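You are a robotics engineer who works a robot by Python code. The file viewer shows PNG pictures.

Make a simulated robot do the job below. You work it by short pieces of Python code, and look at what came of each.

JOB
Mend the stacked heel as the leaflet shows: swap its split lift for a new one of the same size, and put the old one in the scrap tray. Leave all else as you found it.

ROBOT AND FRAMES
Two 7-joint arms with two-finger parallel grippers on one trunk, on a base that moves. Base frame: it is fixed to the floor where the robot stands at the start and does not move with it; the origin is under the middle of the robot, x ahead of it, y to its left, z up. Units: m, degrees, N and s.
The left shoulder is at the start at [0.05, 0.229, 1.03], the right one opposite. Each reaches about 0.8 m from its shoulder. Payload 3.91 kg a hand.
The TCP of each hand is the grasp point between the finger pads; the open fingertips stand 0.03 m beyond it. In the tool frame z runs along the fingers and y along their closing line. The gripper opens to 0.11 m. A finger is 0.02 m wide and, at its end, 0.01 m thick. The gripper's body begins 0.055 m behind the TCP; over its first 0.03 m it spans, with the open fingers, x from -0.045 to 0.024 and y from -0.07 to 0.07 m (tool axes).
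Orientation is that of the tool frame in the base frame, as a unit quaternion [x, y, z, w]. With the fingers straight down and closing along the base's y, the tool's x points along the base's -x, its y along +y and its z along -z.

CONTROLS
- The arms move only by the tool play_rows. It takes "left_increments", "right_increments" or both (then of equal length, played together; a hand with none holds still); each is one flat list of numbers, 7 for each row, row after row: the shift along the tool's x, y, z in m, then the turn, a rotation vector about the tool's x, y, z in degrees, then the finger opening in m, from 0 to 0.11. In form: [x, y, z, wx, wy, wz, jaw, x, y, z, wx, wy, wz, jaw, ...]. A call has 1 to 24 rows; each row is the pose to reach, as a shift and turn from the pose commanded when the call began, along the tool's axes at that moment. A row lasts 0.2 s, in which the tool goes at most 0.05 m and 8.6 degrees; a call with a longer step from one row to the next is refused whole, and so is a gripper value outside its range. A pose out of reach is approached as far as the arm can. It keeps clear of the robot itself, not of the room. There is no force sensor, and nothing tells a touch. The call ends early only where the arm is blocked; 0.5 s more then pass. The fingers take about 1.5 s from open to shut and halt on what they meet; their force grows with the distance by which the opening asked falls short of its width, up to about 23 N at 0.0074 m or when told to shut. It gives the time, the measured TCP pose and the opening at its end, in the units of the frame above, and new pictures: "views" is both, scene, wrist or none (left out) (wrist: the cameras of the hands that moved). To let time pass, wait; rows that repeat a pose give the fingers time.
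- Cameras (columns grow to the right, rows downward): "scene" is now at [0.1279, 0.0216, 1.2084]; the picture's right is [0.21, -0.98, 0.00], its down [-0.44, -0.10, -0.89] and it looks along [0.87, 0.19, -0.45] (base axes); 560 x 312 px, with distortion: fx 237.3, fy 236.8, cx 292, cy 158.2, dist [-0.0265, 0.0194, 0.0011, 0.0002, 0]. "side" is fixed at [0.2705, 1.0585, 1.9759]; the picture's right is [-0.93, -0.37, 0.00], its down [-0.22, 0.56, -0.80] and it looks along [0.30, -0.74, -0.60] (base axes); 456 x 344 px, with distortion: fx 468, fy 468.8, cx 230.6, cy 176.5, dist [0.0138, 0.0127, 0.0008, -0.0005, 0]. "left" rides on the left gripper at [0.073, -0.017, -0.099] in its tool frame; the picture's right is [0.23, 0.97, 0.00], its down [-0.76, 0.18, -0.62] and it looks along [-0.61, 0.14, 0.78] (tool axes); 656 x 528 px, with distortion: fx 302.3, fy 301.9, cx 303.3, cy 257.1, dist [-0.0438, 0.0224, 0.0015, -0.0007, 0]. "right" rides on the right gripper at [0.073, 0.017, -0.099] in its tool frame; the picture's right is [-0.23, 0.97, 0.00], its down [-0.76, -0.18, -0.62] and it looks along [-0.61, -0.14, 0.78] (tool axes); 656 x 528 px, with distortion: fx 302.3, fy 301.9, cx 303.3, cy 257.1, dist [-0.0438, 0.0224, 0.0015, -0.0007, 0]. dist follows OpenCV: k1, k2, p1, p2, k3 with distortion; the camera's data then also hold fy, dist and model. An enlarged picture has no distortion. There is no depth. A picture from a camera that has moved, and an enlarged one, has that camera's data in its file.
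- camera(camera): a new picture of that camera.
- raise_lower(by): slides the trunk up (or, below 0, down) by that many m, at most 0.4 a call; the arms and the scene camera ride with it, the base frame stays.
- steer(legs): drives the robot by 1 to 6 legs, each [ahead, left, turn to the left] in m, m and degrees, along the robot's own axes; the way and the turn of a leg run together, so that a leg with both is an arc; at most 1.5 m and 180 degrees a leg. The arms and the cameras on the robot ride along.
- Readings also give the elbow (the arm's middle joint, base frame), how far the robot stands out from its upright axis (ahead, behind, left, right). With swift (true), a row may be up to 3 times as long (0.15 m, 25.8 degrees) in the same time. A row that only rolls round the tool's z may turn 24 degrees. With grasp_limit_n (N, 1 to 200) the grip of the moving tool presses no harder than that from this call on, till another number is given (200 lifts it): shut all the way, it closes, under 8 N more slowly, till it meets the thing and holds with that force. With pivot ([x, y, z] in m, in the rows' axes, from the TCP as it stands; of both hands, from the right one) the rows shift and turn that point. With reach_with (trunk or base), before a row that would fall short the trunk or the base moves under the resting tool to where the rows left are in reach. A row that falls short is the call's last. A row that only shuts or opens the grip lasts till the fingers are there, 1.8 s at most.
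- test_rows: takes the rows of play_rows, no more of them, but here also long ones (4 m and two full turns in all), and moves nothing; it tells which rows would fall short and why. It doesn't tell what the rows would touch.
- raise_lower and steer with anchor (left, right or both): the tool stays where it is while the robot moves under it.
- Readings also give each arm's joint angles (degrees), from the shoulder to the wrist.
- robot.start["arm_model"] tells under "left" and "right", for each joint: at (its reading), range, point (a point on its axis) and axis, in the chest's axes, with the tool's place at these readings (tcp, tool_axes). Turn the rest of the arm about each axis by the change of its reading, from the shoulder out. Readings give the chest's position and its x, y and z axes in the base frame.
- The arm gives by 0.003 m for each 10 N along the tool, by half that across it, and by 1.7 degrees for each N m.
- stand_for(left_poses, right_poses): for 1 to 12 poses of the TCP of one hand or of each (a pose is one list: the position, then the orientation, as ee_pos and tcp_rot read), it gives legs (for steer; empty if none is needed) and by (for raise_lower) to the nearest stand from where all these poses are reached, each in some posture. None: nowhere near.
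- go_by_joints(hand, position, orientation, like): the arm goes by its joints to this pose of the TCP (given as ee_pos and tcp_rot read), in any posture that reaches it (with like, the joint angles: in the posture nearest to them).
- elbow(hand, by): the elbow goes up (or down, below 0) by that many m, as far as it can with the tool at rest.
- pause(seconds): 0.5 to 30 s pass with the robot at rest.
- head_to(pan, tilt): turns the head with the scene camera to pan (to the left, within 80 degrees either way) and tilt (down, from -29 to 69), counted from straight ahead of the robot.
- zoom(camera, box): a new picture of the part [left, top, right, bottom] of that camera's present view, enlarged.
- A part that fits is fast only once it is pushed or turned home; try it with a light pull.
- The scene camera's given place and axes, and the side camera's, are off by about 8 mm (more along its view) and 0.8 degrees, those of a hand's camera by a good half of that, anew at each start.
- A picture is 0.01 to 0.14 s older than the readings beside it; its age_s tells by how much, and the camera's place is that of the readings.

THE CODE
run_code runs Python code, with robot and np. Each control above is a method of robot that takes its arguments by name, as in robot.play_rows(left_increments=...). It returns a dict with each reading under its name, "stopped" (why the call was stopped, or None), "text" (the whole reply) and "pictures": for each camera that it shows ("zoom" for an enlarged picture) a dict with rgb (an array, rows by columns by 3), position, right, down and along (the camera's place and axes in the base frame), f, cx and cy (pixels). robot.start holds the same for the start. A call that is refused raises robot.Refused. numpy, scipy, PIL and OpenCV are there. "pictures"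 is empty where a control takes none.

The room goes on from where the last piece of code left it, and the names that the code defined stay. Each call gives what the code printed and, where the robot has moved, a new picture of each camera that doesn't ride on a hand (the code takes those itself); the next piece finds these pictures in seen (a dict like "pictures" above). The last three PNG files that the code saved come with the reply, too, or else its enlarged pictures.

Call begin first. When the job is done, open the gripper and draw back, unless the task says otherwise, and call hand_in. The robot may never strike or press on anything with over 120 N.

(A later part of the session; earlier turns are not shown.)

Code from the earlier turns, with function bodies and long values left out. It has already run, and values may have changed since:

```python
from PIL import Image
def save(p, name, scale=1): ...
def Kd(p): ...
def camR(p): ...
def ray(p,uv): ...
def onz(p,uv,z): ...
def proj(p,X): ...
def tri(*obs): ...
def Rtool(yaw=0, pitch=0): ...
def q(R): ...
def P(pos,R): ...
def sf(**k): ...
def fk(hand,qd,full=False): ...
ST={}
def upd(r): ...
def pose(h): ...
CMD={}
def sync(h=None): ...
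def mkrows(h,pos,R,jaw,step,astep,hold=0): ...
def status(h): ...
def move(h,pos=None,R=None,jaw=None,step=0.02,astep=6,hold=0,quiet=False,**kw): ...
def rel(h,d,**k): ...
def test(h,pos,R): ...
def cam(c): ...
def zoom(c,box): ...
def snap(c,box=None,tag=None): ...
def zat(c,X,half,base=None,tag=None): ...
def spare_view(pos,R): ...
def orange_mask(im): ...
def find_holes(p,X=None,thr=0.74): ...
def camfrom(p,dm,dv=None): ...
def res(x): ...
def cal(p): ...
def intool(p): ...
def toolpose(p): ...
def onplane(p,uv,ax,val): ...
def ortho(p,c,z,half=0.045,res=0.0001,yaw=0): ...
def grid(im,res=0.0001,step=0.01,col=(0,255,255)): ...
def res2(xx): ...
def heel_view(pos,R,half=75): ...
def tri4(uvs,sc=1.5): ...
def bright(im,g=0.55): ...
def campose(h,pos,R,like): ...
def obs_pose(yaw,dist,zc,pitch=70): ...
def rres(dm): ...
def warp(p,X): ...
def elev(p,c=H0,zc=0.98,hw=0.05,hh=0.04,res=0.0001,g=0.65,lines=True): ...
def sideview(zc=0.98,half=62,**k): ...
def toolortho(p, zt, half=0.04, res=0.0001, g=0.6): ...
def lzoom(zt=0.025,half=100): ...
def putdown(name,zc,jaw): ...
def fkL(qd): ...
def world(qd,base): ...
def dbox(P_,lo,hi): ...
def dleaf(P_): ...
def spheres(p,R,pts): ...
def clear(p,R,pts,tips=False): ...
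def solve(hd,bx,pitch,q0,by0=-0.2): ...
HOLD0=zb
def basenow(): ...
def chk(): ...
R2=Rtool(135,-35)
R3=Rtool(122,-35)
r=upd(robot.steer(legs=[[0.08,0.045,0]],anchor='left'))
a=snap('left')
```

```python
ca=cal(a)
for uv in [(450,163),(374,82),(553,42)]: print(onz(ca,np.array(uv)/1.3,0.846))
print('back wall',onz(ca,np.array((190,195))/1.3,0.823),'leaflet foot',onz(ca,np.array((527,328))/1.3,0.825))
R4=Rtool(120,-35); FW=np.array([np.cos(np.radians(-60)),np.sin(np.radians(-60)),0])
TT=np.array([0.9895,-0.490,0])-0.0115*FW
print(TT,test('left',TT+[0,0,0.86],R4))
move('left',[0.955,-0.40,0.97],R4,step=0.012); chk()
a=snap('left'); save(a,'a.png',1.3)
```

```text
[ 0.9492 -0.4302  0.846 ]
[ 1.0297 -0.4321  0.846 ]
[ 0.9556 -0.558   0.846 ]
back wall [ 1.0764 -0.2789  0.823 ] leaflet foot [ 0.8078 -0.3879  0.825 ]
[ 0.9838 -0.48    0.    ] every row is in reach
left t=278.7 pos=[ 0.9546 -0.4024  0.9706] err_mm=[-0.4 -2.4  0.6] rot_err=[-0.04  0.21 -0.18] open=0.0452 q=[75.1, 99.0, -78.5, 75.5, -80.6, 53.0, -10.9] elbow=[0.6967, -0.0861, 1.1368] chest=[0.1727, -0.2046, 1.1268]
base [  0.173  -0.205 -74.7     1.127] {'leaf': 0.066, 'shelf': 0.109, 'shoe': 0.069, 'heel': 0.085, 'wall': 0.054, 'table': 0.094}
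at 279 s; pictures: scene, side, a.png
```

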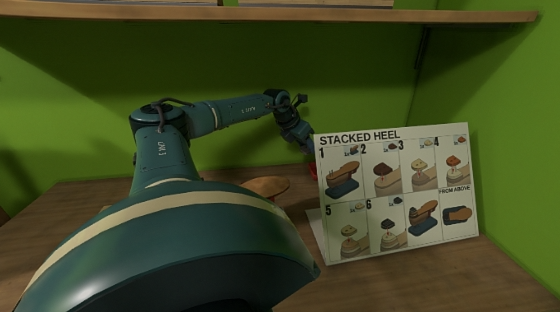

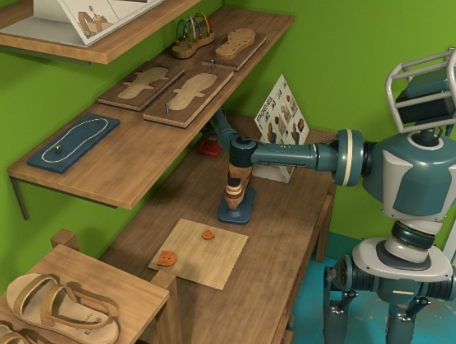

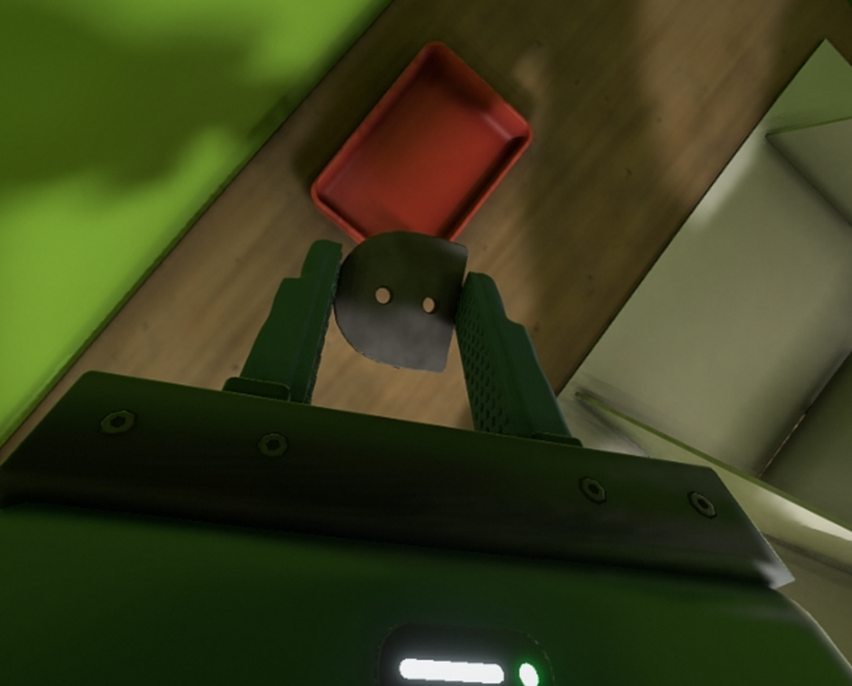

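```python
TT=np.array([0.9915,-0.490,0])-0.0115*FW
move('left',[0.974,-0.452,0.93],R4,step=0.01); chk()
if min(clear(*world(ST['left_joint angles'],basenow())).values())>0.03:
    move('left',TT+[0,0,0.895],R4,step=0.008,hold=2); chk()
a=snap('left'); save(a,'a.png',1.3)
Image.fromarray(grid(bright(ortho(cal(a),[0.99,-0.495],0.846,half=0.08,res=0.0002)),res=0.0002)).save('b.png'); print(toolpose(a)[0])
```

```text
left t=280.4 pos=[ 0.9728 -0.452   0.9309] err_mm=[-1.2  0.   0.9] rot_err=[-0.07  0.22 -0.08] open=0.0452 q=[72.5, 87.7, -79.7, 63.4, -79.7, 49.0, -13.2] elbow=[0.7135, -0.1401, 1.1187] chest=[0.1728, -0.2046, 1.1268]
base [  0.173  -0.205 -74.7     1.127] {'leaf': 0.074, 'shelf': 0.123, 'shoe': 0.09, 'heel': 0.068, 'wall': 0.035, 'table': 0.054}
left t=282.1 pos=[ 0.9855 -0.4818  0.8936] err_mm=[-0.2 -1.8 -1.4] rot_err=[-0.07  0.22 -0.08] open=0.0452 q=[69.5, 79.6, -80.2, 52.8, -76.2, 45.7, -17.7] elbow=[0.7162, -0.1824, 1.1034] chest=[0.1727, -0.2045, 1.1268]
base [  0.173  -0.204 -74.7     1.127] {'leaf': 0.06, 'shelf': 0.14, 'shoe': 0.076, 'heel': 0.058, 'wall': 0.023, 'table': 0.018}
[ 0.9846 -0.4777  0.8942]
at 282 s; pictures: scene, side, a.png, b.png
```

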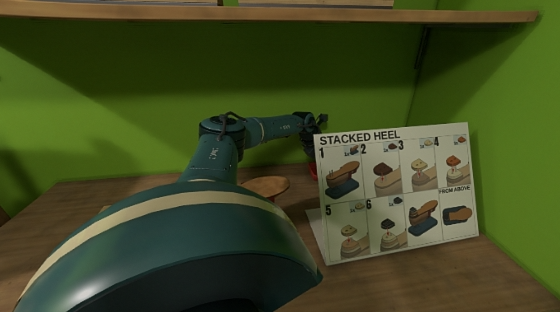

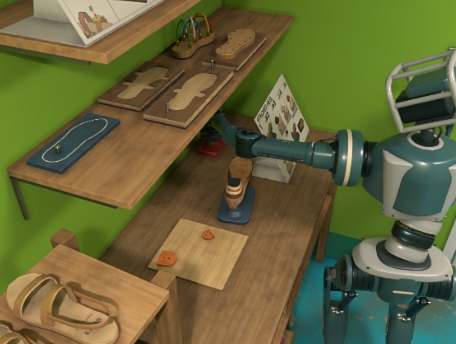

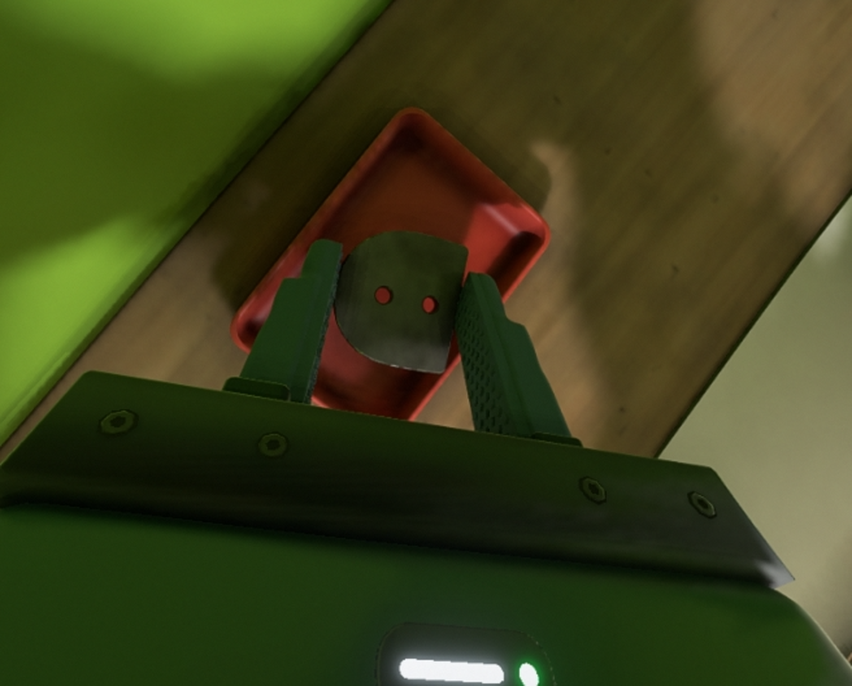

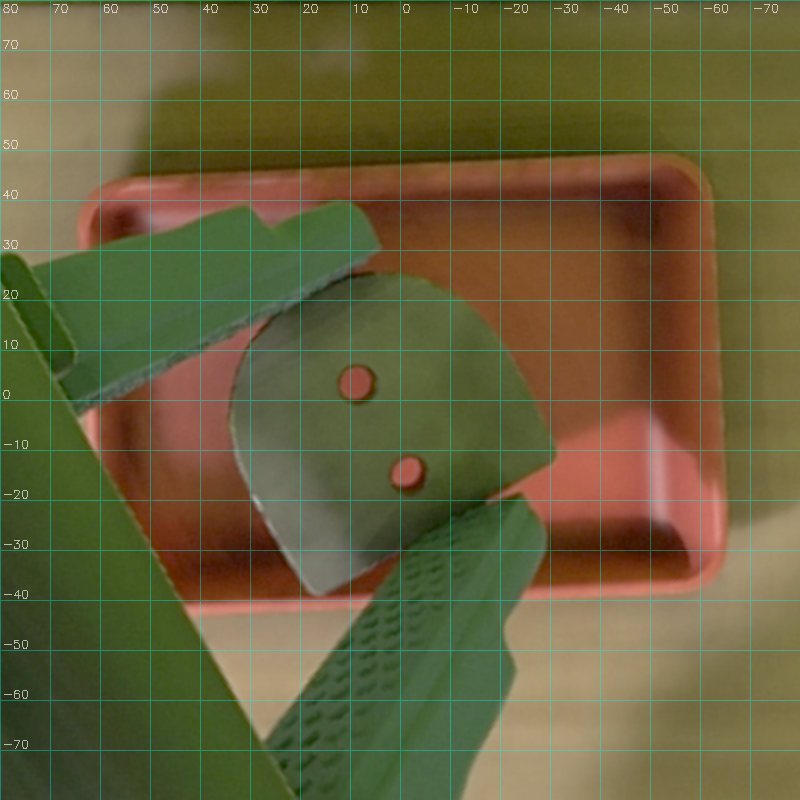

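```python
TT2=TT+[0.002,-0.001,0]
move('left',TT2+[0,0,0.875],R4,step=0.004,hold=1); chk()
a1=snap('left')
move('left',TT2+[0,0,0.861],R4,step=0.002,hold=1); chk()
move('left',TT2+[0,0,0.857],R4,step=0.001,hold=2); chk()
a=snap('left'); print(toolpose(a)[0])
Image.fromarray(np.hstack([grid(bright(ortho(cal(p_),[0.99,-0.495],0.846,half=0.08,res=0.0002)),res=0.0002) for p_ in (a1,a)])).save('a.png')
z=lzoom(0.03,120); Image.fromarray(np.hstack([bright(HOLD0['rgb']),bright(z['rgb'])])).save('b.png')
```

```text
left t=283.7 pos=[ 0.9873 -0.481   0.875 ] err_mm=[-0.5  0.   0. ] rot_err=[-0.04  0.21 -0.18] open=0.0452 q=[66.9, 78.0, -80.4, 50.3, -73.5, 43.4, -20.0] elbow=[0.716, -0.1904, 1.0964] chest=[0.1728, -0.2046, 1.1268]
base [  0.173  -0.205 -74.7     1.127] {'leaf': 0.057, 'shelf': 0.146, 'shoe': 0.062, 'heel': 0.055, 'wall': 0.021, 'table': -0.001}
left t=285.3 pos=[ 0.9862 -0.4812  0.8626] err_mm=[-1.6 -0.2  1.6] rot_err=[-0.04  0.21 -0.18] open=0.0452 q=[65.1, 77.0, -80.4, 49.1, -71.8, 41.9, -21.3] elbow=[0.715, -0.1948, 1.0943] chest=[0.1728, -0.2046, 1.1268]
base [  0.173  -0.205 -74.7     1.127] {'leaf': 0.053, 'shelf': 0.151, 'shoe': 0.053, 'heel': 0.053, 'wall': 0.021, 'table': -0.014}
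left t=286.6 pos=[ 0.9876 -0.4817  0.8579] err_mm=[-0.1 -0.7  0.9] rot_err=[-0.07  0.22 -0.08] open=0.0452 q=[64.5, 76.7, -80.4, 48.6, -71.2, 41.4, -21.8] elbow=[0.7161, -0.196, 1.0915] chest=[0.1728, -0.2046, 1.1268]
base [  0.173  -0.205 -74.7     1.127] {'leaf': 0.053, 'shelf': 0.153, 'shoe': 0.05, 'heel': 0.052, 'wall': 0.021, 'table': -0.018}
[ 0.9867 -0.481   0.8598]
at 287 s; pictures: scene, side, a.png, b.png
```

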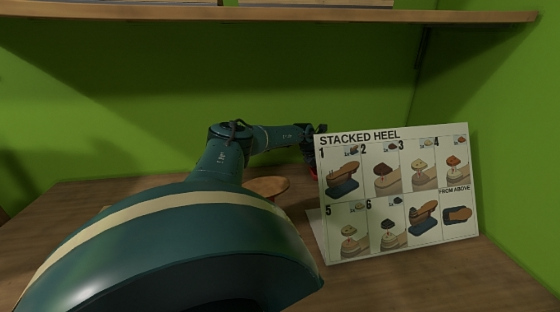

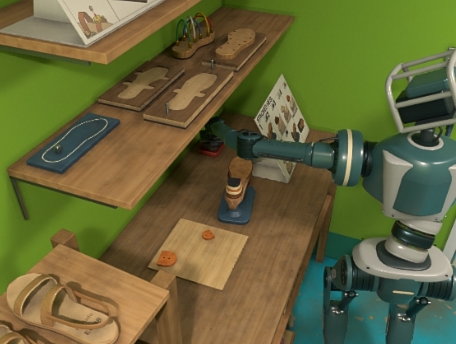

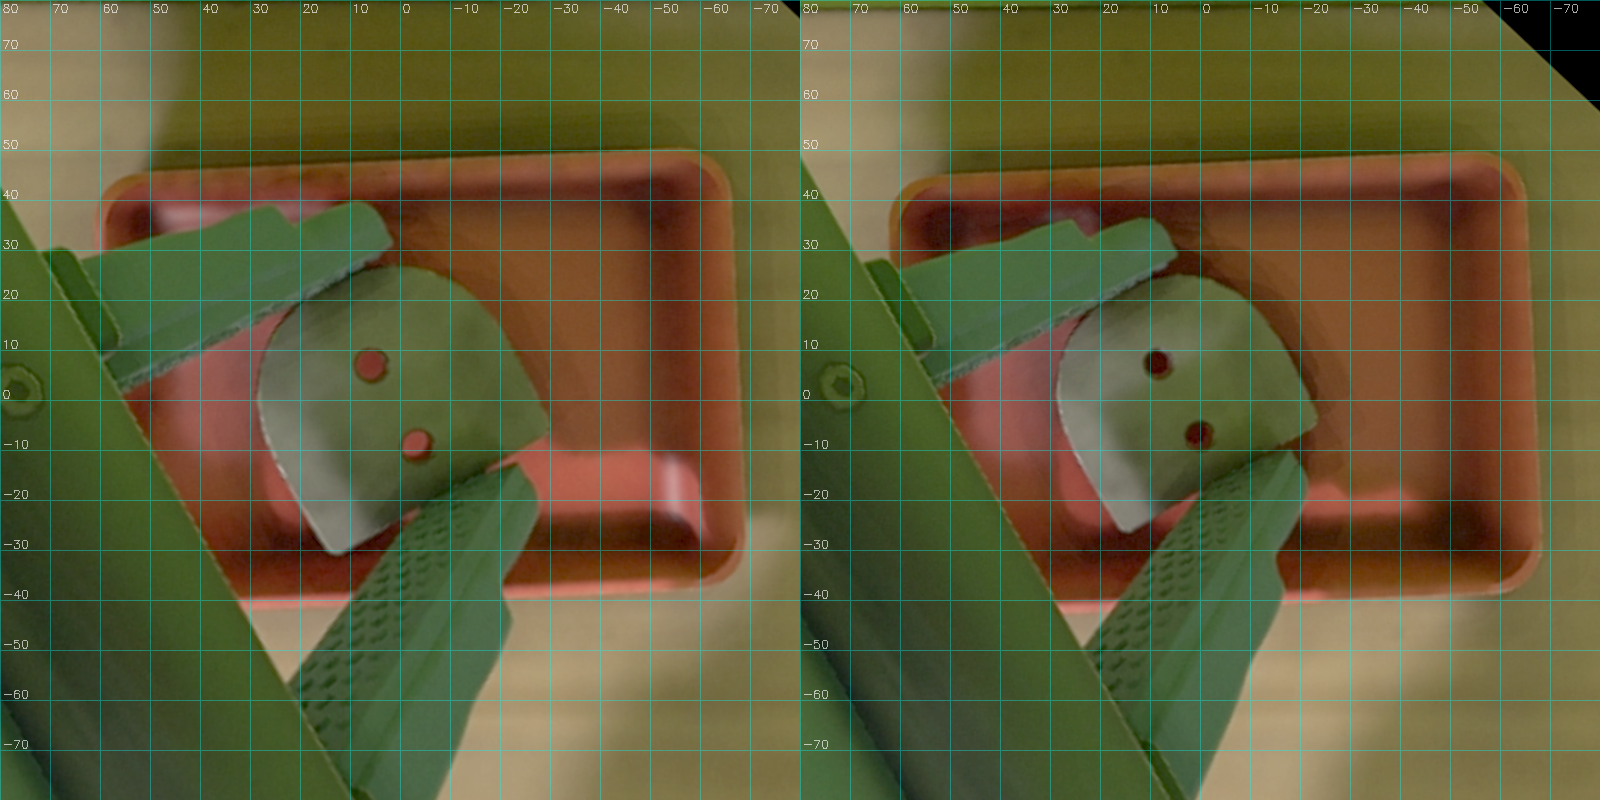

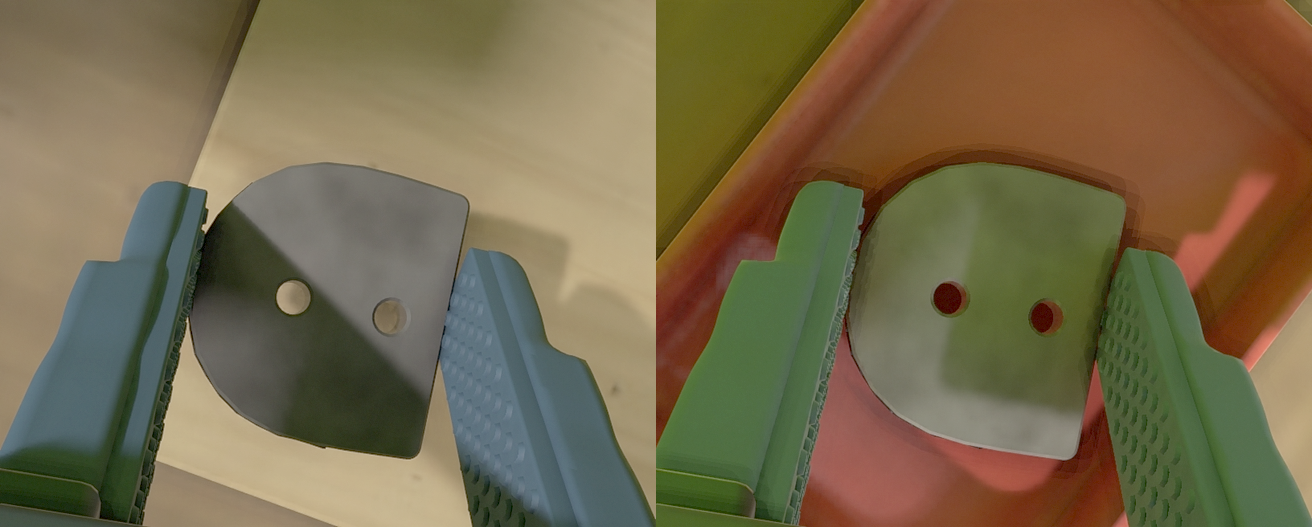

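```python
move('left',TT2+[0,0,0.855],R4,step=0.001,hold=1)
move('left',jaw=0.0525,hold=4)
za=lzoom(0.03,120)
move('left',TT2+[0,0,0.895],R4,step=0.004,hold=1); chk()
move('left',[0.974,-0.452,0.93],R4,step=0.01,hold=1); chk()
a=snap('left'); z=zat('left',[0.992,-0.495,0.835],115,a)
Image.fromarray(np.hstack([bright(za['rgb']),bright(z['rgb'])])).save('a.png')
```

```text
left t=287.3 pos=[ 0.9873 -0.4812  0.857 ] err_mm=[-0.5 -0.2  2. ] rot_err=[-0.07  0.22 -0.08] open=0.0452 q=[64.2, 76.6, -80.3, 48.5, -71.0, 41.2, -22.0] elbow=[0.7127, -0.1916, 1.0904] chest=[0.1728, -0.2046, 1.1268]
left t=288.7 pos=[ 0.9872 -0.4813  0.8569] err_mm=[-0.6 -0.3  1.9] rot_err=[-0.07  0.22 -0.08] open=0.0523 q=[64.2, 76.6, -80.3, 48.4, -71.0, 41.3, -22.0] elbow=[0.7127, -0.1916, 1.0904] chest=[0.1727, -0.2046, 1.1268]
left t=291.2 pos=[ 0.9871 -0.4809  0.8952] err_mm=[-0.7  0.1  0.2] rot_err=[-0.07  0.22 -0.08] open=0.0523 q=[69.0, 79.1, -79.1, 51.8, -76.4, 46.2, -18.2] elbow=[0.7183, -0.1841, 1.102] chest=[0.1728, -0.2046, 1.1268]
base [  0.173  -0.205 -74.7     1.127] {'leaf': 0.06, 'shelf': 0.141, 'shoe': 0.076, 'heel': 0.058, 'wall': 0.021, 'table': 0.019}
left t=292.6 pos=[ 0.9731 -0.4537  0.9316] err_mm=[-0.9 -1.7  1.6] rot_err=[-0.18  0.03 -0.05] open=0.0523 q=[70.7, 87.7, -77.8, 63.7, -80.1, 48.9, -12.7] elbow=[0.7112, -0.1419, 1.1184] chest=[0.1727, -0.2045, 1.1268]
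base [  0.173  -0.204 -74.7     1.127] {'leaf': 0.073, 'shelf': 0.124, 'shoe': 0.09, 'heel': 0.067, 'wall': 0.036, 'table': 0.054}
at 293 s; pictures: scene, side, a.png
```

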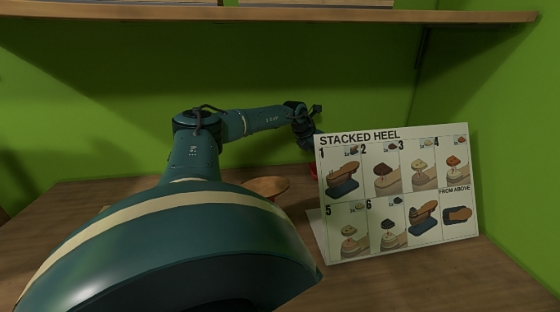

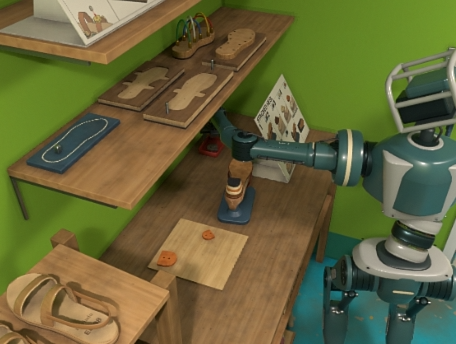

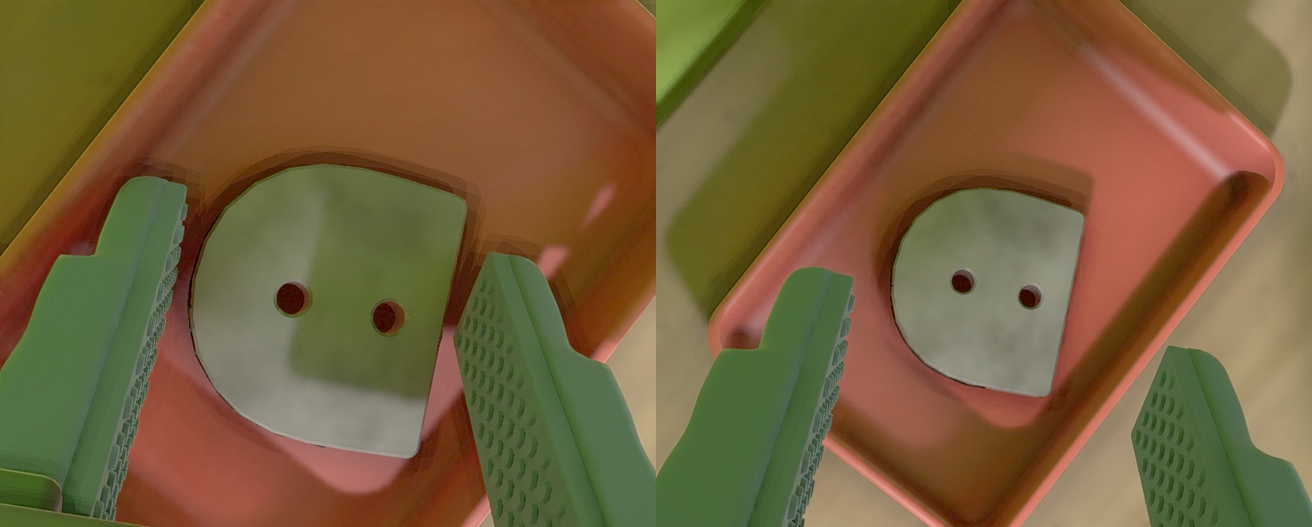

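```python
move('left',[0.955,-0.40,0.97],R4,step=0.012); chk()
move('left',[0.92,-0.30,1.02],R3,step=0.012); chk()
r=upd(robot.steer(legs=[[-0.08,-0.045,0]],anchor='left')); sync(); print(r['stopped'],status('left')); chk()
move('left',[0.86,-0.21,1.045],R2,step=0.012); chk()
```

```text
left t=294.1 pos=[ 0.9532 -0.4007  0.9711] err_mm=[-1.8 -0.7  1.1] rot_err=[-0.07  0.22 -0.08] open=0.0523 q=[72.2, 99.5, -75.6, 76.1, -80.3, 53.1, -10.6] elbow=[0.6961, -0.0816, 1.1401] chest=[0.172, -0.2046, 1.1228]
base [  0.172  -0.205 -74.7     1.123] {'leaf': 0.064, 'shelf': 0.11, 'shoe': 0.068, 'heel': 0.084, 'wall': 0.056, 'table': 0.094}
left t=296.6 pos=[ 0.919  -0.3002  1.0199] err_mm=[-1.  -0.2 -0.1] rot_err=[-0.04 -0.06 -0.5 ] open=0.0523 q=[79.6, 117.9, -76.8, 90.5, -78.3, 59.4, -12.0] elbow=[0.6483, 0.0016, 1.1521] chest=[0.1732, -0.2055, 1.1253]
base [  0.173  -0.206 -74.7     1.125] {'leaf': 0.087, 'shelf': 0.08, 'shoe': 0.079, 'heel': 0.113, 'wall': 0.091, 'table': 0.143}
None left t=299.0 pos=[ 0.9185 -0.3016  1.0206] err_mm=[0. 0. 0.] rot_err=[0. 0. 0.] open=0.0523 q=[76.8, 99.6, -70.3, 68.0, -81.0, 63.2, -16.6] elbow=[0.631, -0.0192, 1.1394] chest=[0.1081, -0.1409, 1.1257]
base [  0.108  -0.141 -74.9     1.126] {'leaf': 0.084, 'shelf': 0.079, 'shoe': 0.078, 'heel': 0.103, 'wall': 0.092, 'table': 0.144}
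left t=301.6 pos=[ 0.8585 -0.2099  1.0444] err_mm=[-1.5  0.1 -0.6] rot_err=[-0.23  0.07  0.03] open=0.0523 q=[75.1, 121.4, -70.7, 93.5, -84.2, 61.1, 4.3] elbow=[0.5714, 0.0785, 1.1663] chest=[0.1077, -0.1413, 1.124]
base [  0.108  -0.141 -74.9     1.124] {'leaf': 0.131, 'shelf': 0.053, 'shoe': 0.055, 'heel': 0.092, 'wall': 0.159, 'table': 0.17}
at 302 s; pictures: scene, side
```

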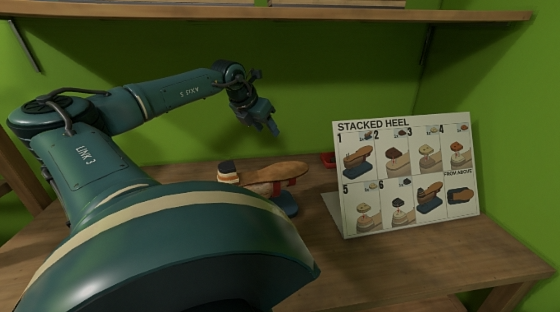

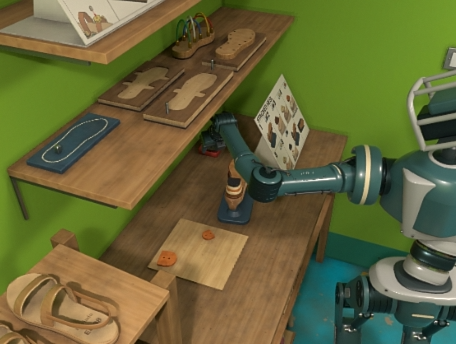

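```python
for k in range(2):
    r=upd(robot.steer(legs=[[0,0,25]],anchor='left')); sync(); print(r['stopped'],status('left')); chk()
    assert not r['stopped']
move('left',[0.80,-0.20,1.068],R2,step=0.012); chk()
print(test('left',[0.64,-0.15,1.08],Rtool(150,-25)))
move('left',[0.64,-0.15,1.08],Rtool(150,-25),step=0.015); chk()
upd(robot.head_to(pan=20,tilt=33))
```

```text
None left t=305.7 pos=[ 0.859  -0.2064  1.0453] err_mm=[0. 0. 0.] rot_err=[0. 0. 0.] open=0.0523 q=[74.6, 75.7, -57.0, 82.7, -101.9, 72.9, 9.9] elbow=[0.5986, 0.0898, 1.1127] chest=[0.1074, -0.1397, 1.1274]
base [  0.107  -0.14  -49.4     1.127] {'leaf': 0.139, 'shelf': 0.054, 'shoe': 0.054, 'heel': 0.087, 'wall': 0.159, 'table': 0.169}
None left t=309.6 pos=[ 0.8592 -0.2061  1.045 ] err_mm=[0. 0. 0.] rot_err=[0. 0. 0.] open=0.0523 q=[85.8, 28.6, -61.8, 50.9, -108.8, 72.8, -1.7] elbow=[0.5582, 0.054, 1.1151] chest=[0.1074, -0.1397, 1.1274]
base [  0.107  -0.14  -24.7     1.127] {'leaf': 0.135, 'shelf': 0.055, 'shoe': 0.053, 'heel': 0.089, 'wall': 0.159, 'table': 0.168}
left t=311.2 pos=[ 0.7988 -0.2005  1.0678] err_mm=[-1.2 -0.5 -0.2] rot_err=[-0.13  0.03  0.07] open=0.0523 q=[84.4, 37.3, -61.4, 73.2, -109.1, 78.2, 11.2] elbow=[0.5529, 0.0989, 1.1112] chest=[0.1073, -0.1397, 1.1274]
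base [  0.107  -0.14  -24.7     1.127] {'leaf': 0.136, 'shelf': 0.034, 'shoe': 0.066, 'heel': 0.063, 'wall': 0.219, 'table': 0.191}
every row is in reach
left t=314.0 pos=[ 0.6398 -0.1504  1.0814] err_mm=[-0.2 -0.4  1.4] rot_err=[-0.2  -0.17  0.17] open=0.0523 q=[85.3, 48.6, -59.9, 110.8, -104.6, 100.9, 50.7] elbow=[0.5402, 0.1562, 1.1193] chest=[0.1073, -0.1397, 1.1274]
base [  0.107  -0.14  -24.7     1.127] {'leaf': 0.204, 'shelf': 0.078, 'shoe': 0.09, 'heel': 0.052, 'wall': 0.362, 'table': 0.203}
at 316 s; pictures: scene, side
```

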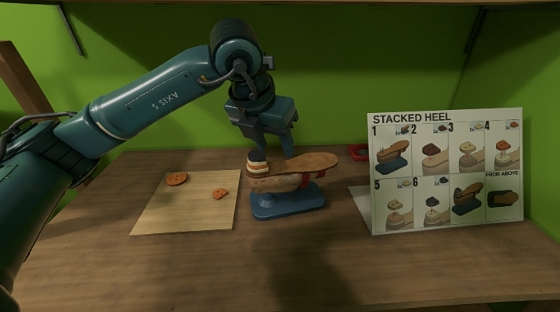

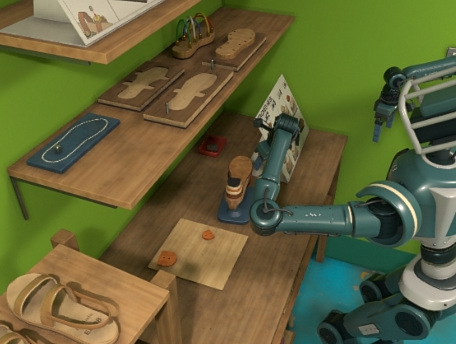

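```python
r=upd(robot.steer(legs=[[-0.10,-0.046,0],[0,0,24.7]])); sync(); print(r['stopped'],status('left')); chk()
move('left',CMD['left'][0]+[-0.04,0.04,0.04],jaw=0.11,hold=5)
upd(robot.head_to(pan=0,tilt=27)); F=snap('scene')
save(zat('scene',[0.755,-0.17,0.93],55,F),'a.png',2)
FS=snap('side'); z=snap('side',[135,100,315,295]); save(z,'b.png',2)
s0_=robot.start['pictures']['side']['rgb']
Image.fromarray(np.hstack([s0_,FS['rgb']])).resize((1824,688),Image.LANCZOS).save('c.png')
```

```text
None left t=318.1 pos=[0.4859 0.078  1.08  ] err_mm=[0. 0. 0.] rot_err=[0. 0. 0.] open=0.0523 q=[85.3, 48.5, -60.0, 110.6, -104.5, 100.9, 50.5] elbow=[0.2619, 0.311, 1.1203] chest=[-0.0008, -0.1405, 1.1271]
base [-0.001 -0.14   0.7    1.127] {'leaf': 0.468, 'shelf': 0.211, 'shoe': 0.241, 'heel': 0.226, 'wall': 0.52, 'table': 0.202}
left t=320.0 pos=[0.4444 0.118  1.1187] err_mm=[-1.5  0.  -1.3] rot_err=[ 0.11 -0.14  0.02] open=0.1095 q=[90.5, 57.3, -57.8, 115.7, -95.7, 103.7, 49.1] elbow=[0.2238, 0.3435, 1.1424] chest=[-0.0008, -0.1385, 1.1301]
at 321 s; pictures: scene, side, a.png, b.png, c.png
```

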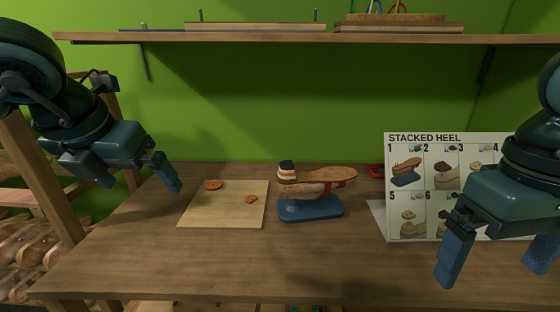

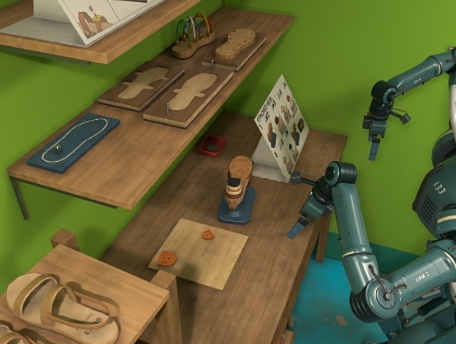

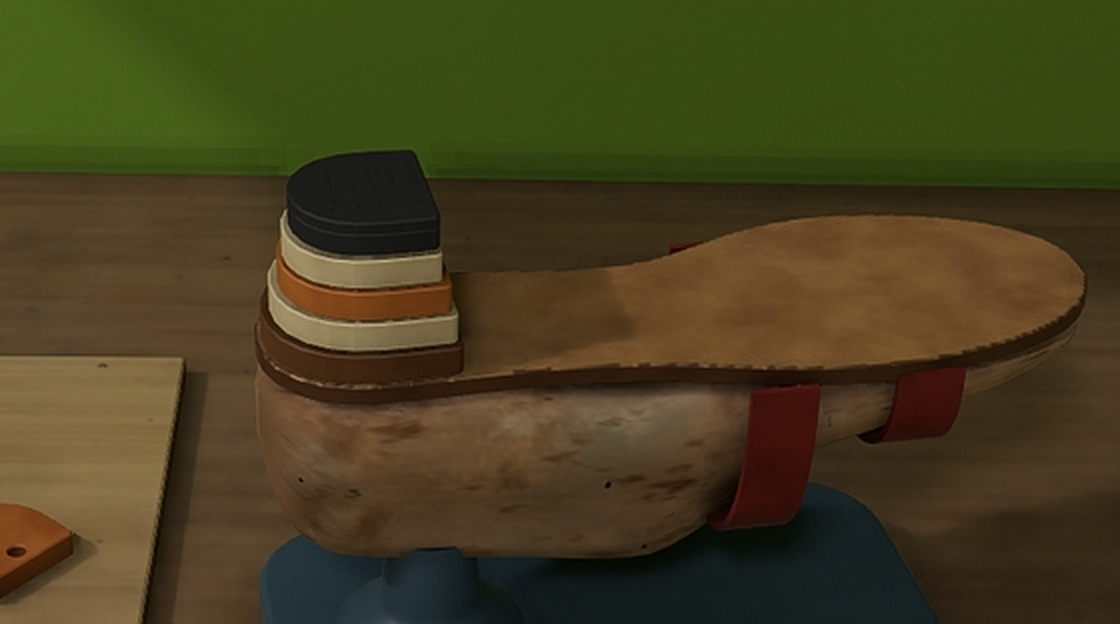

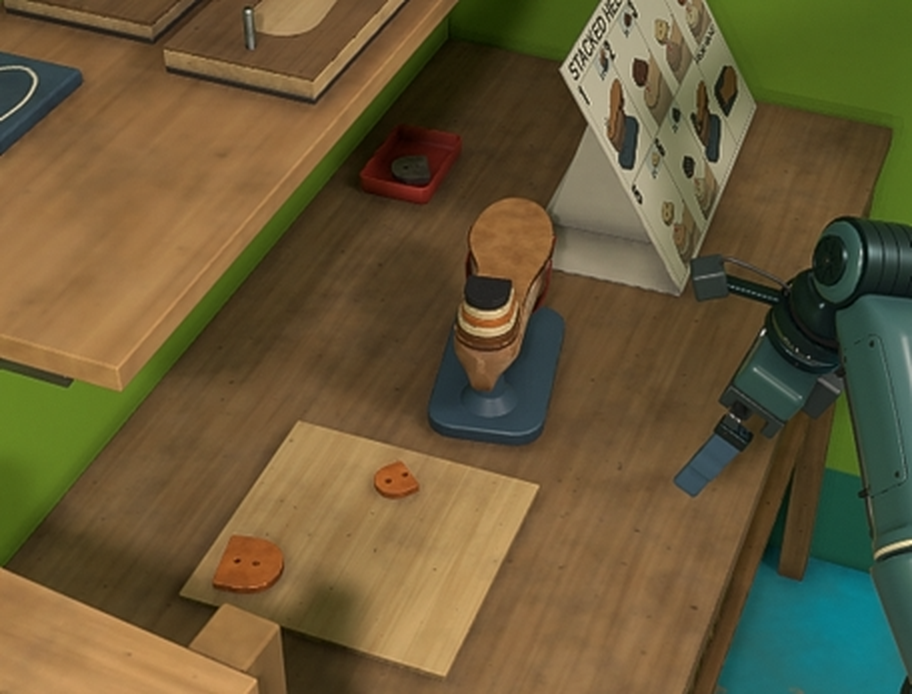

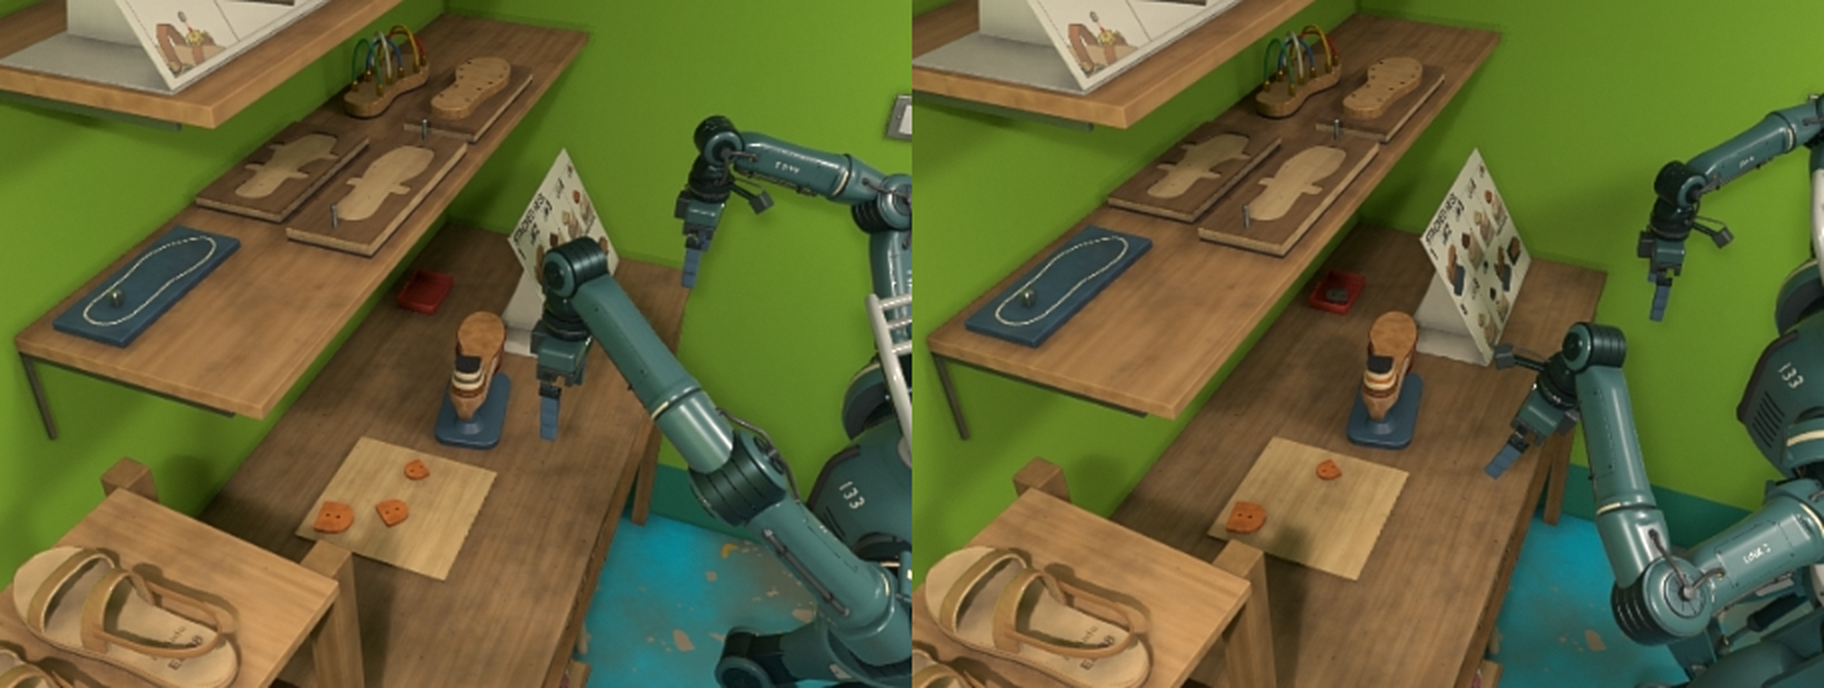

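Request:
hand_in()

```text
Handed in.
```

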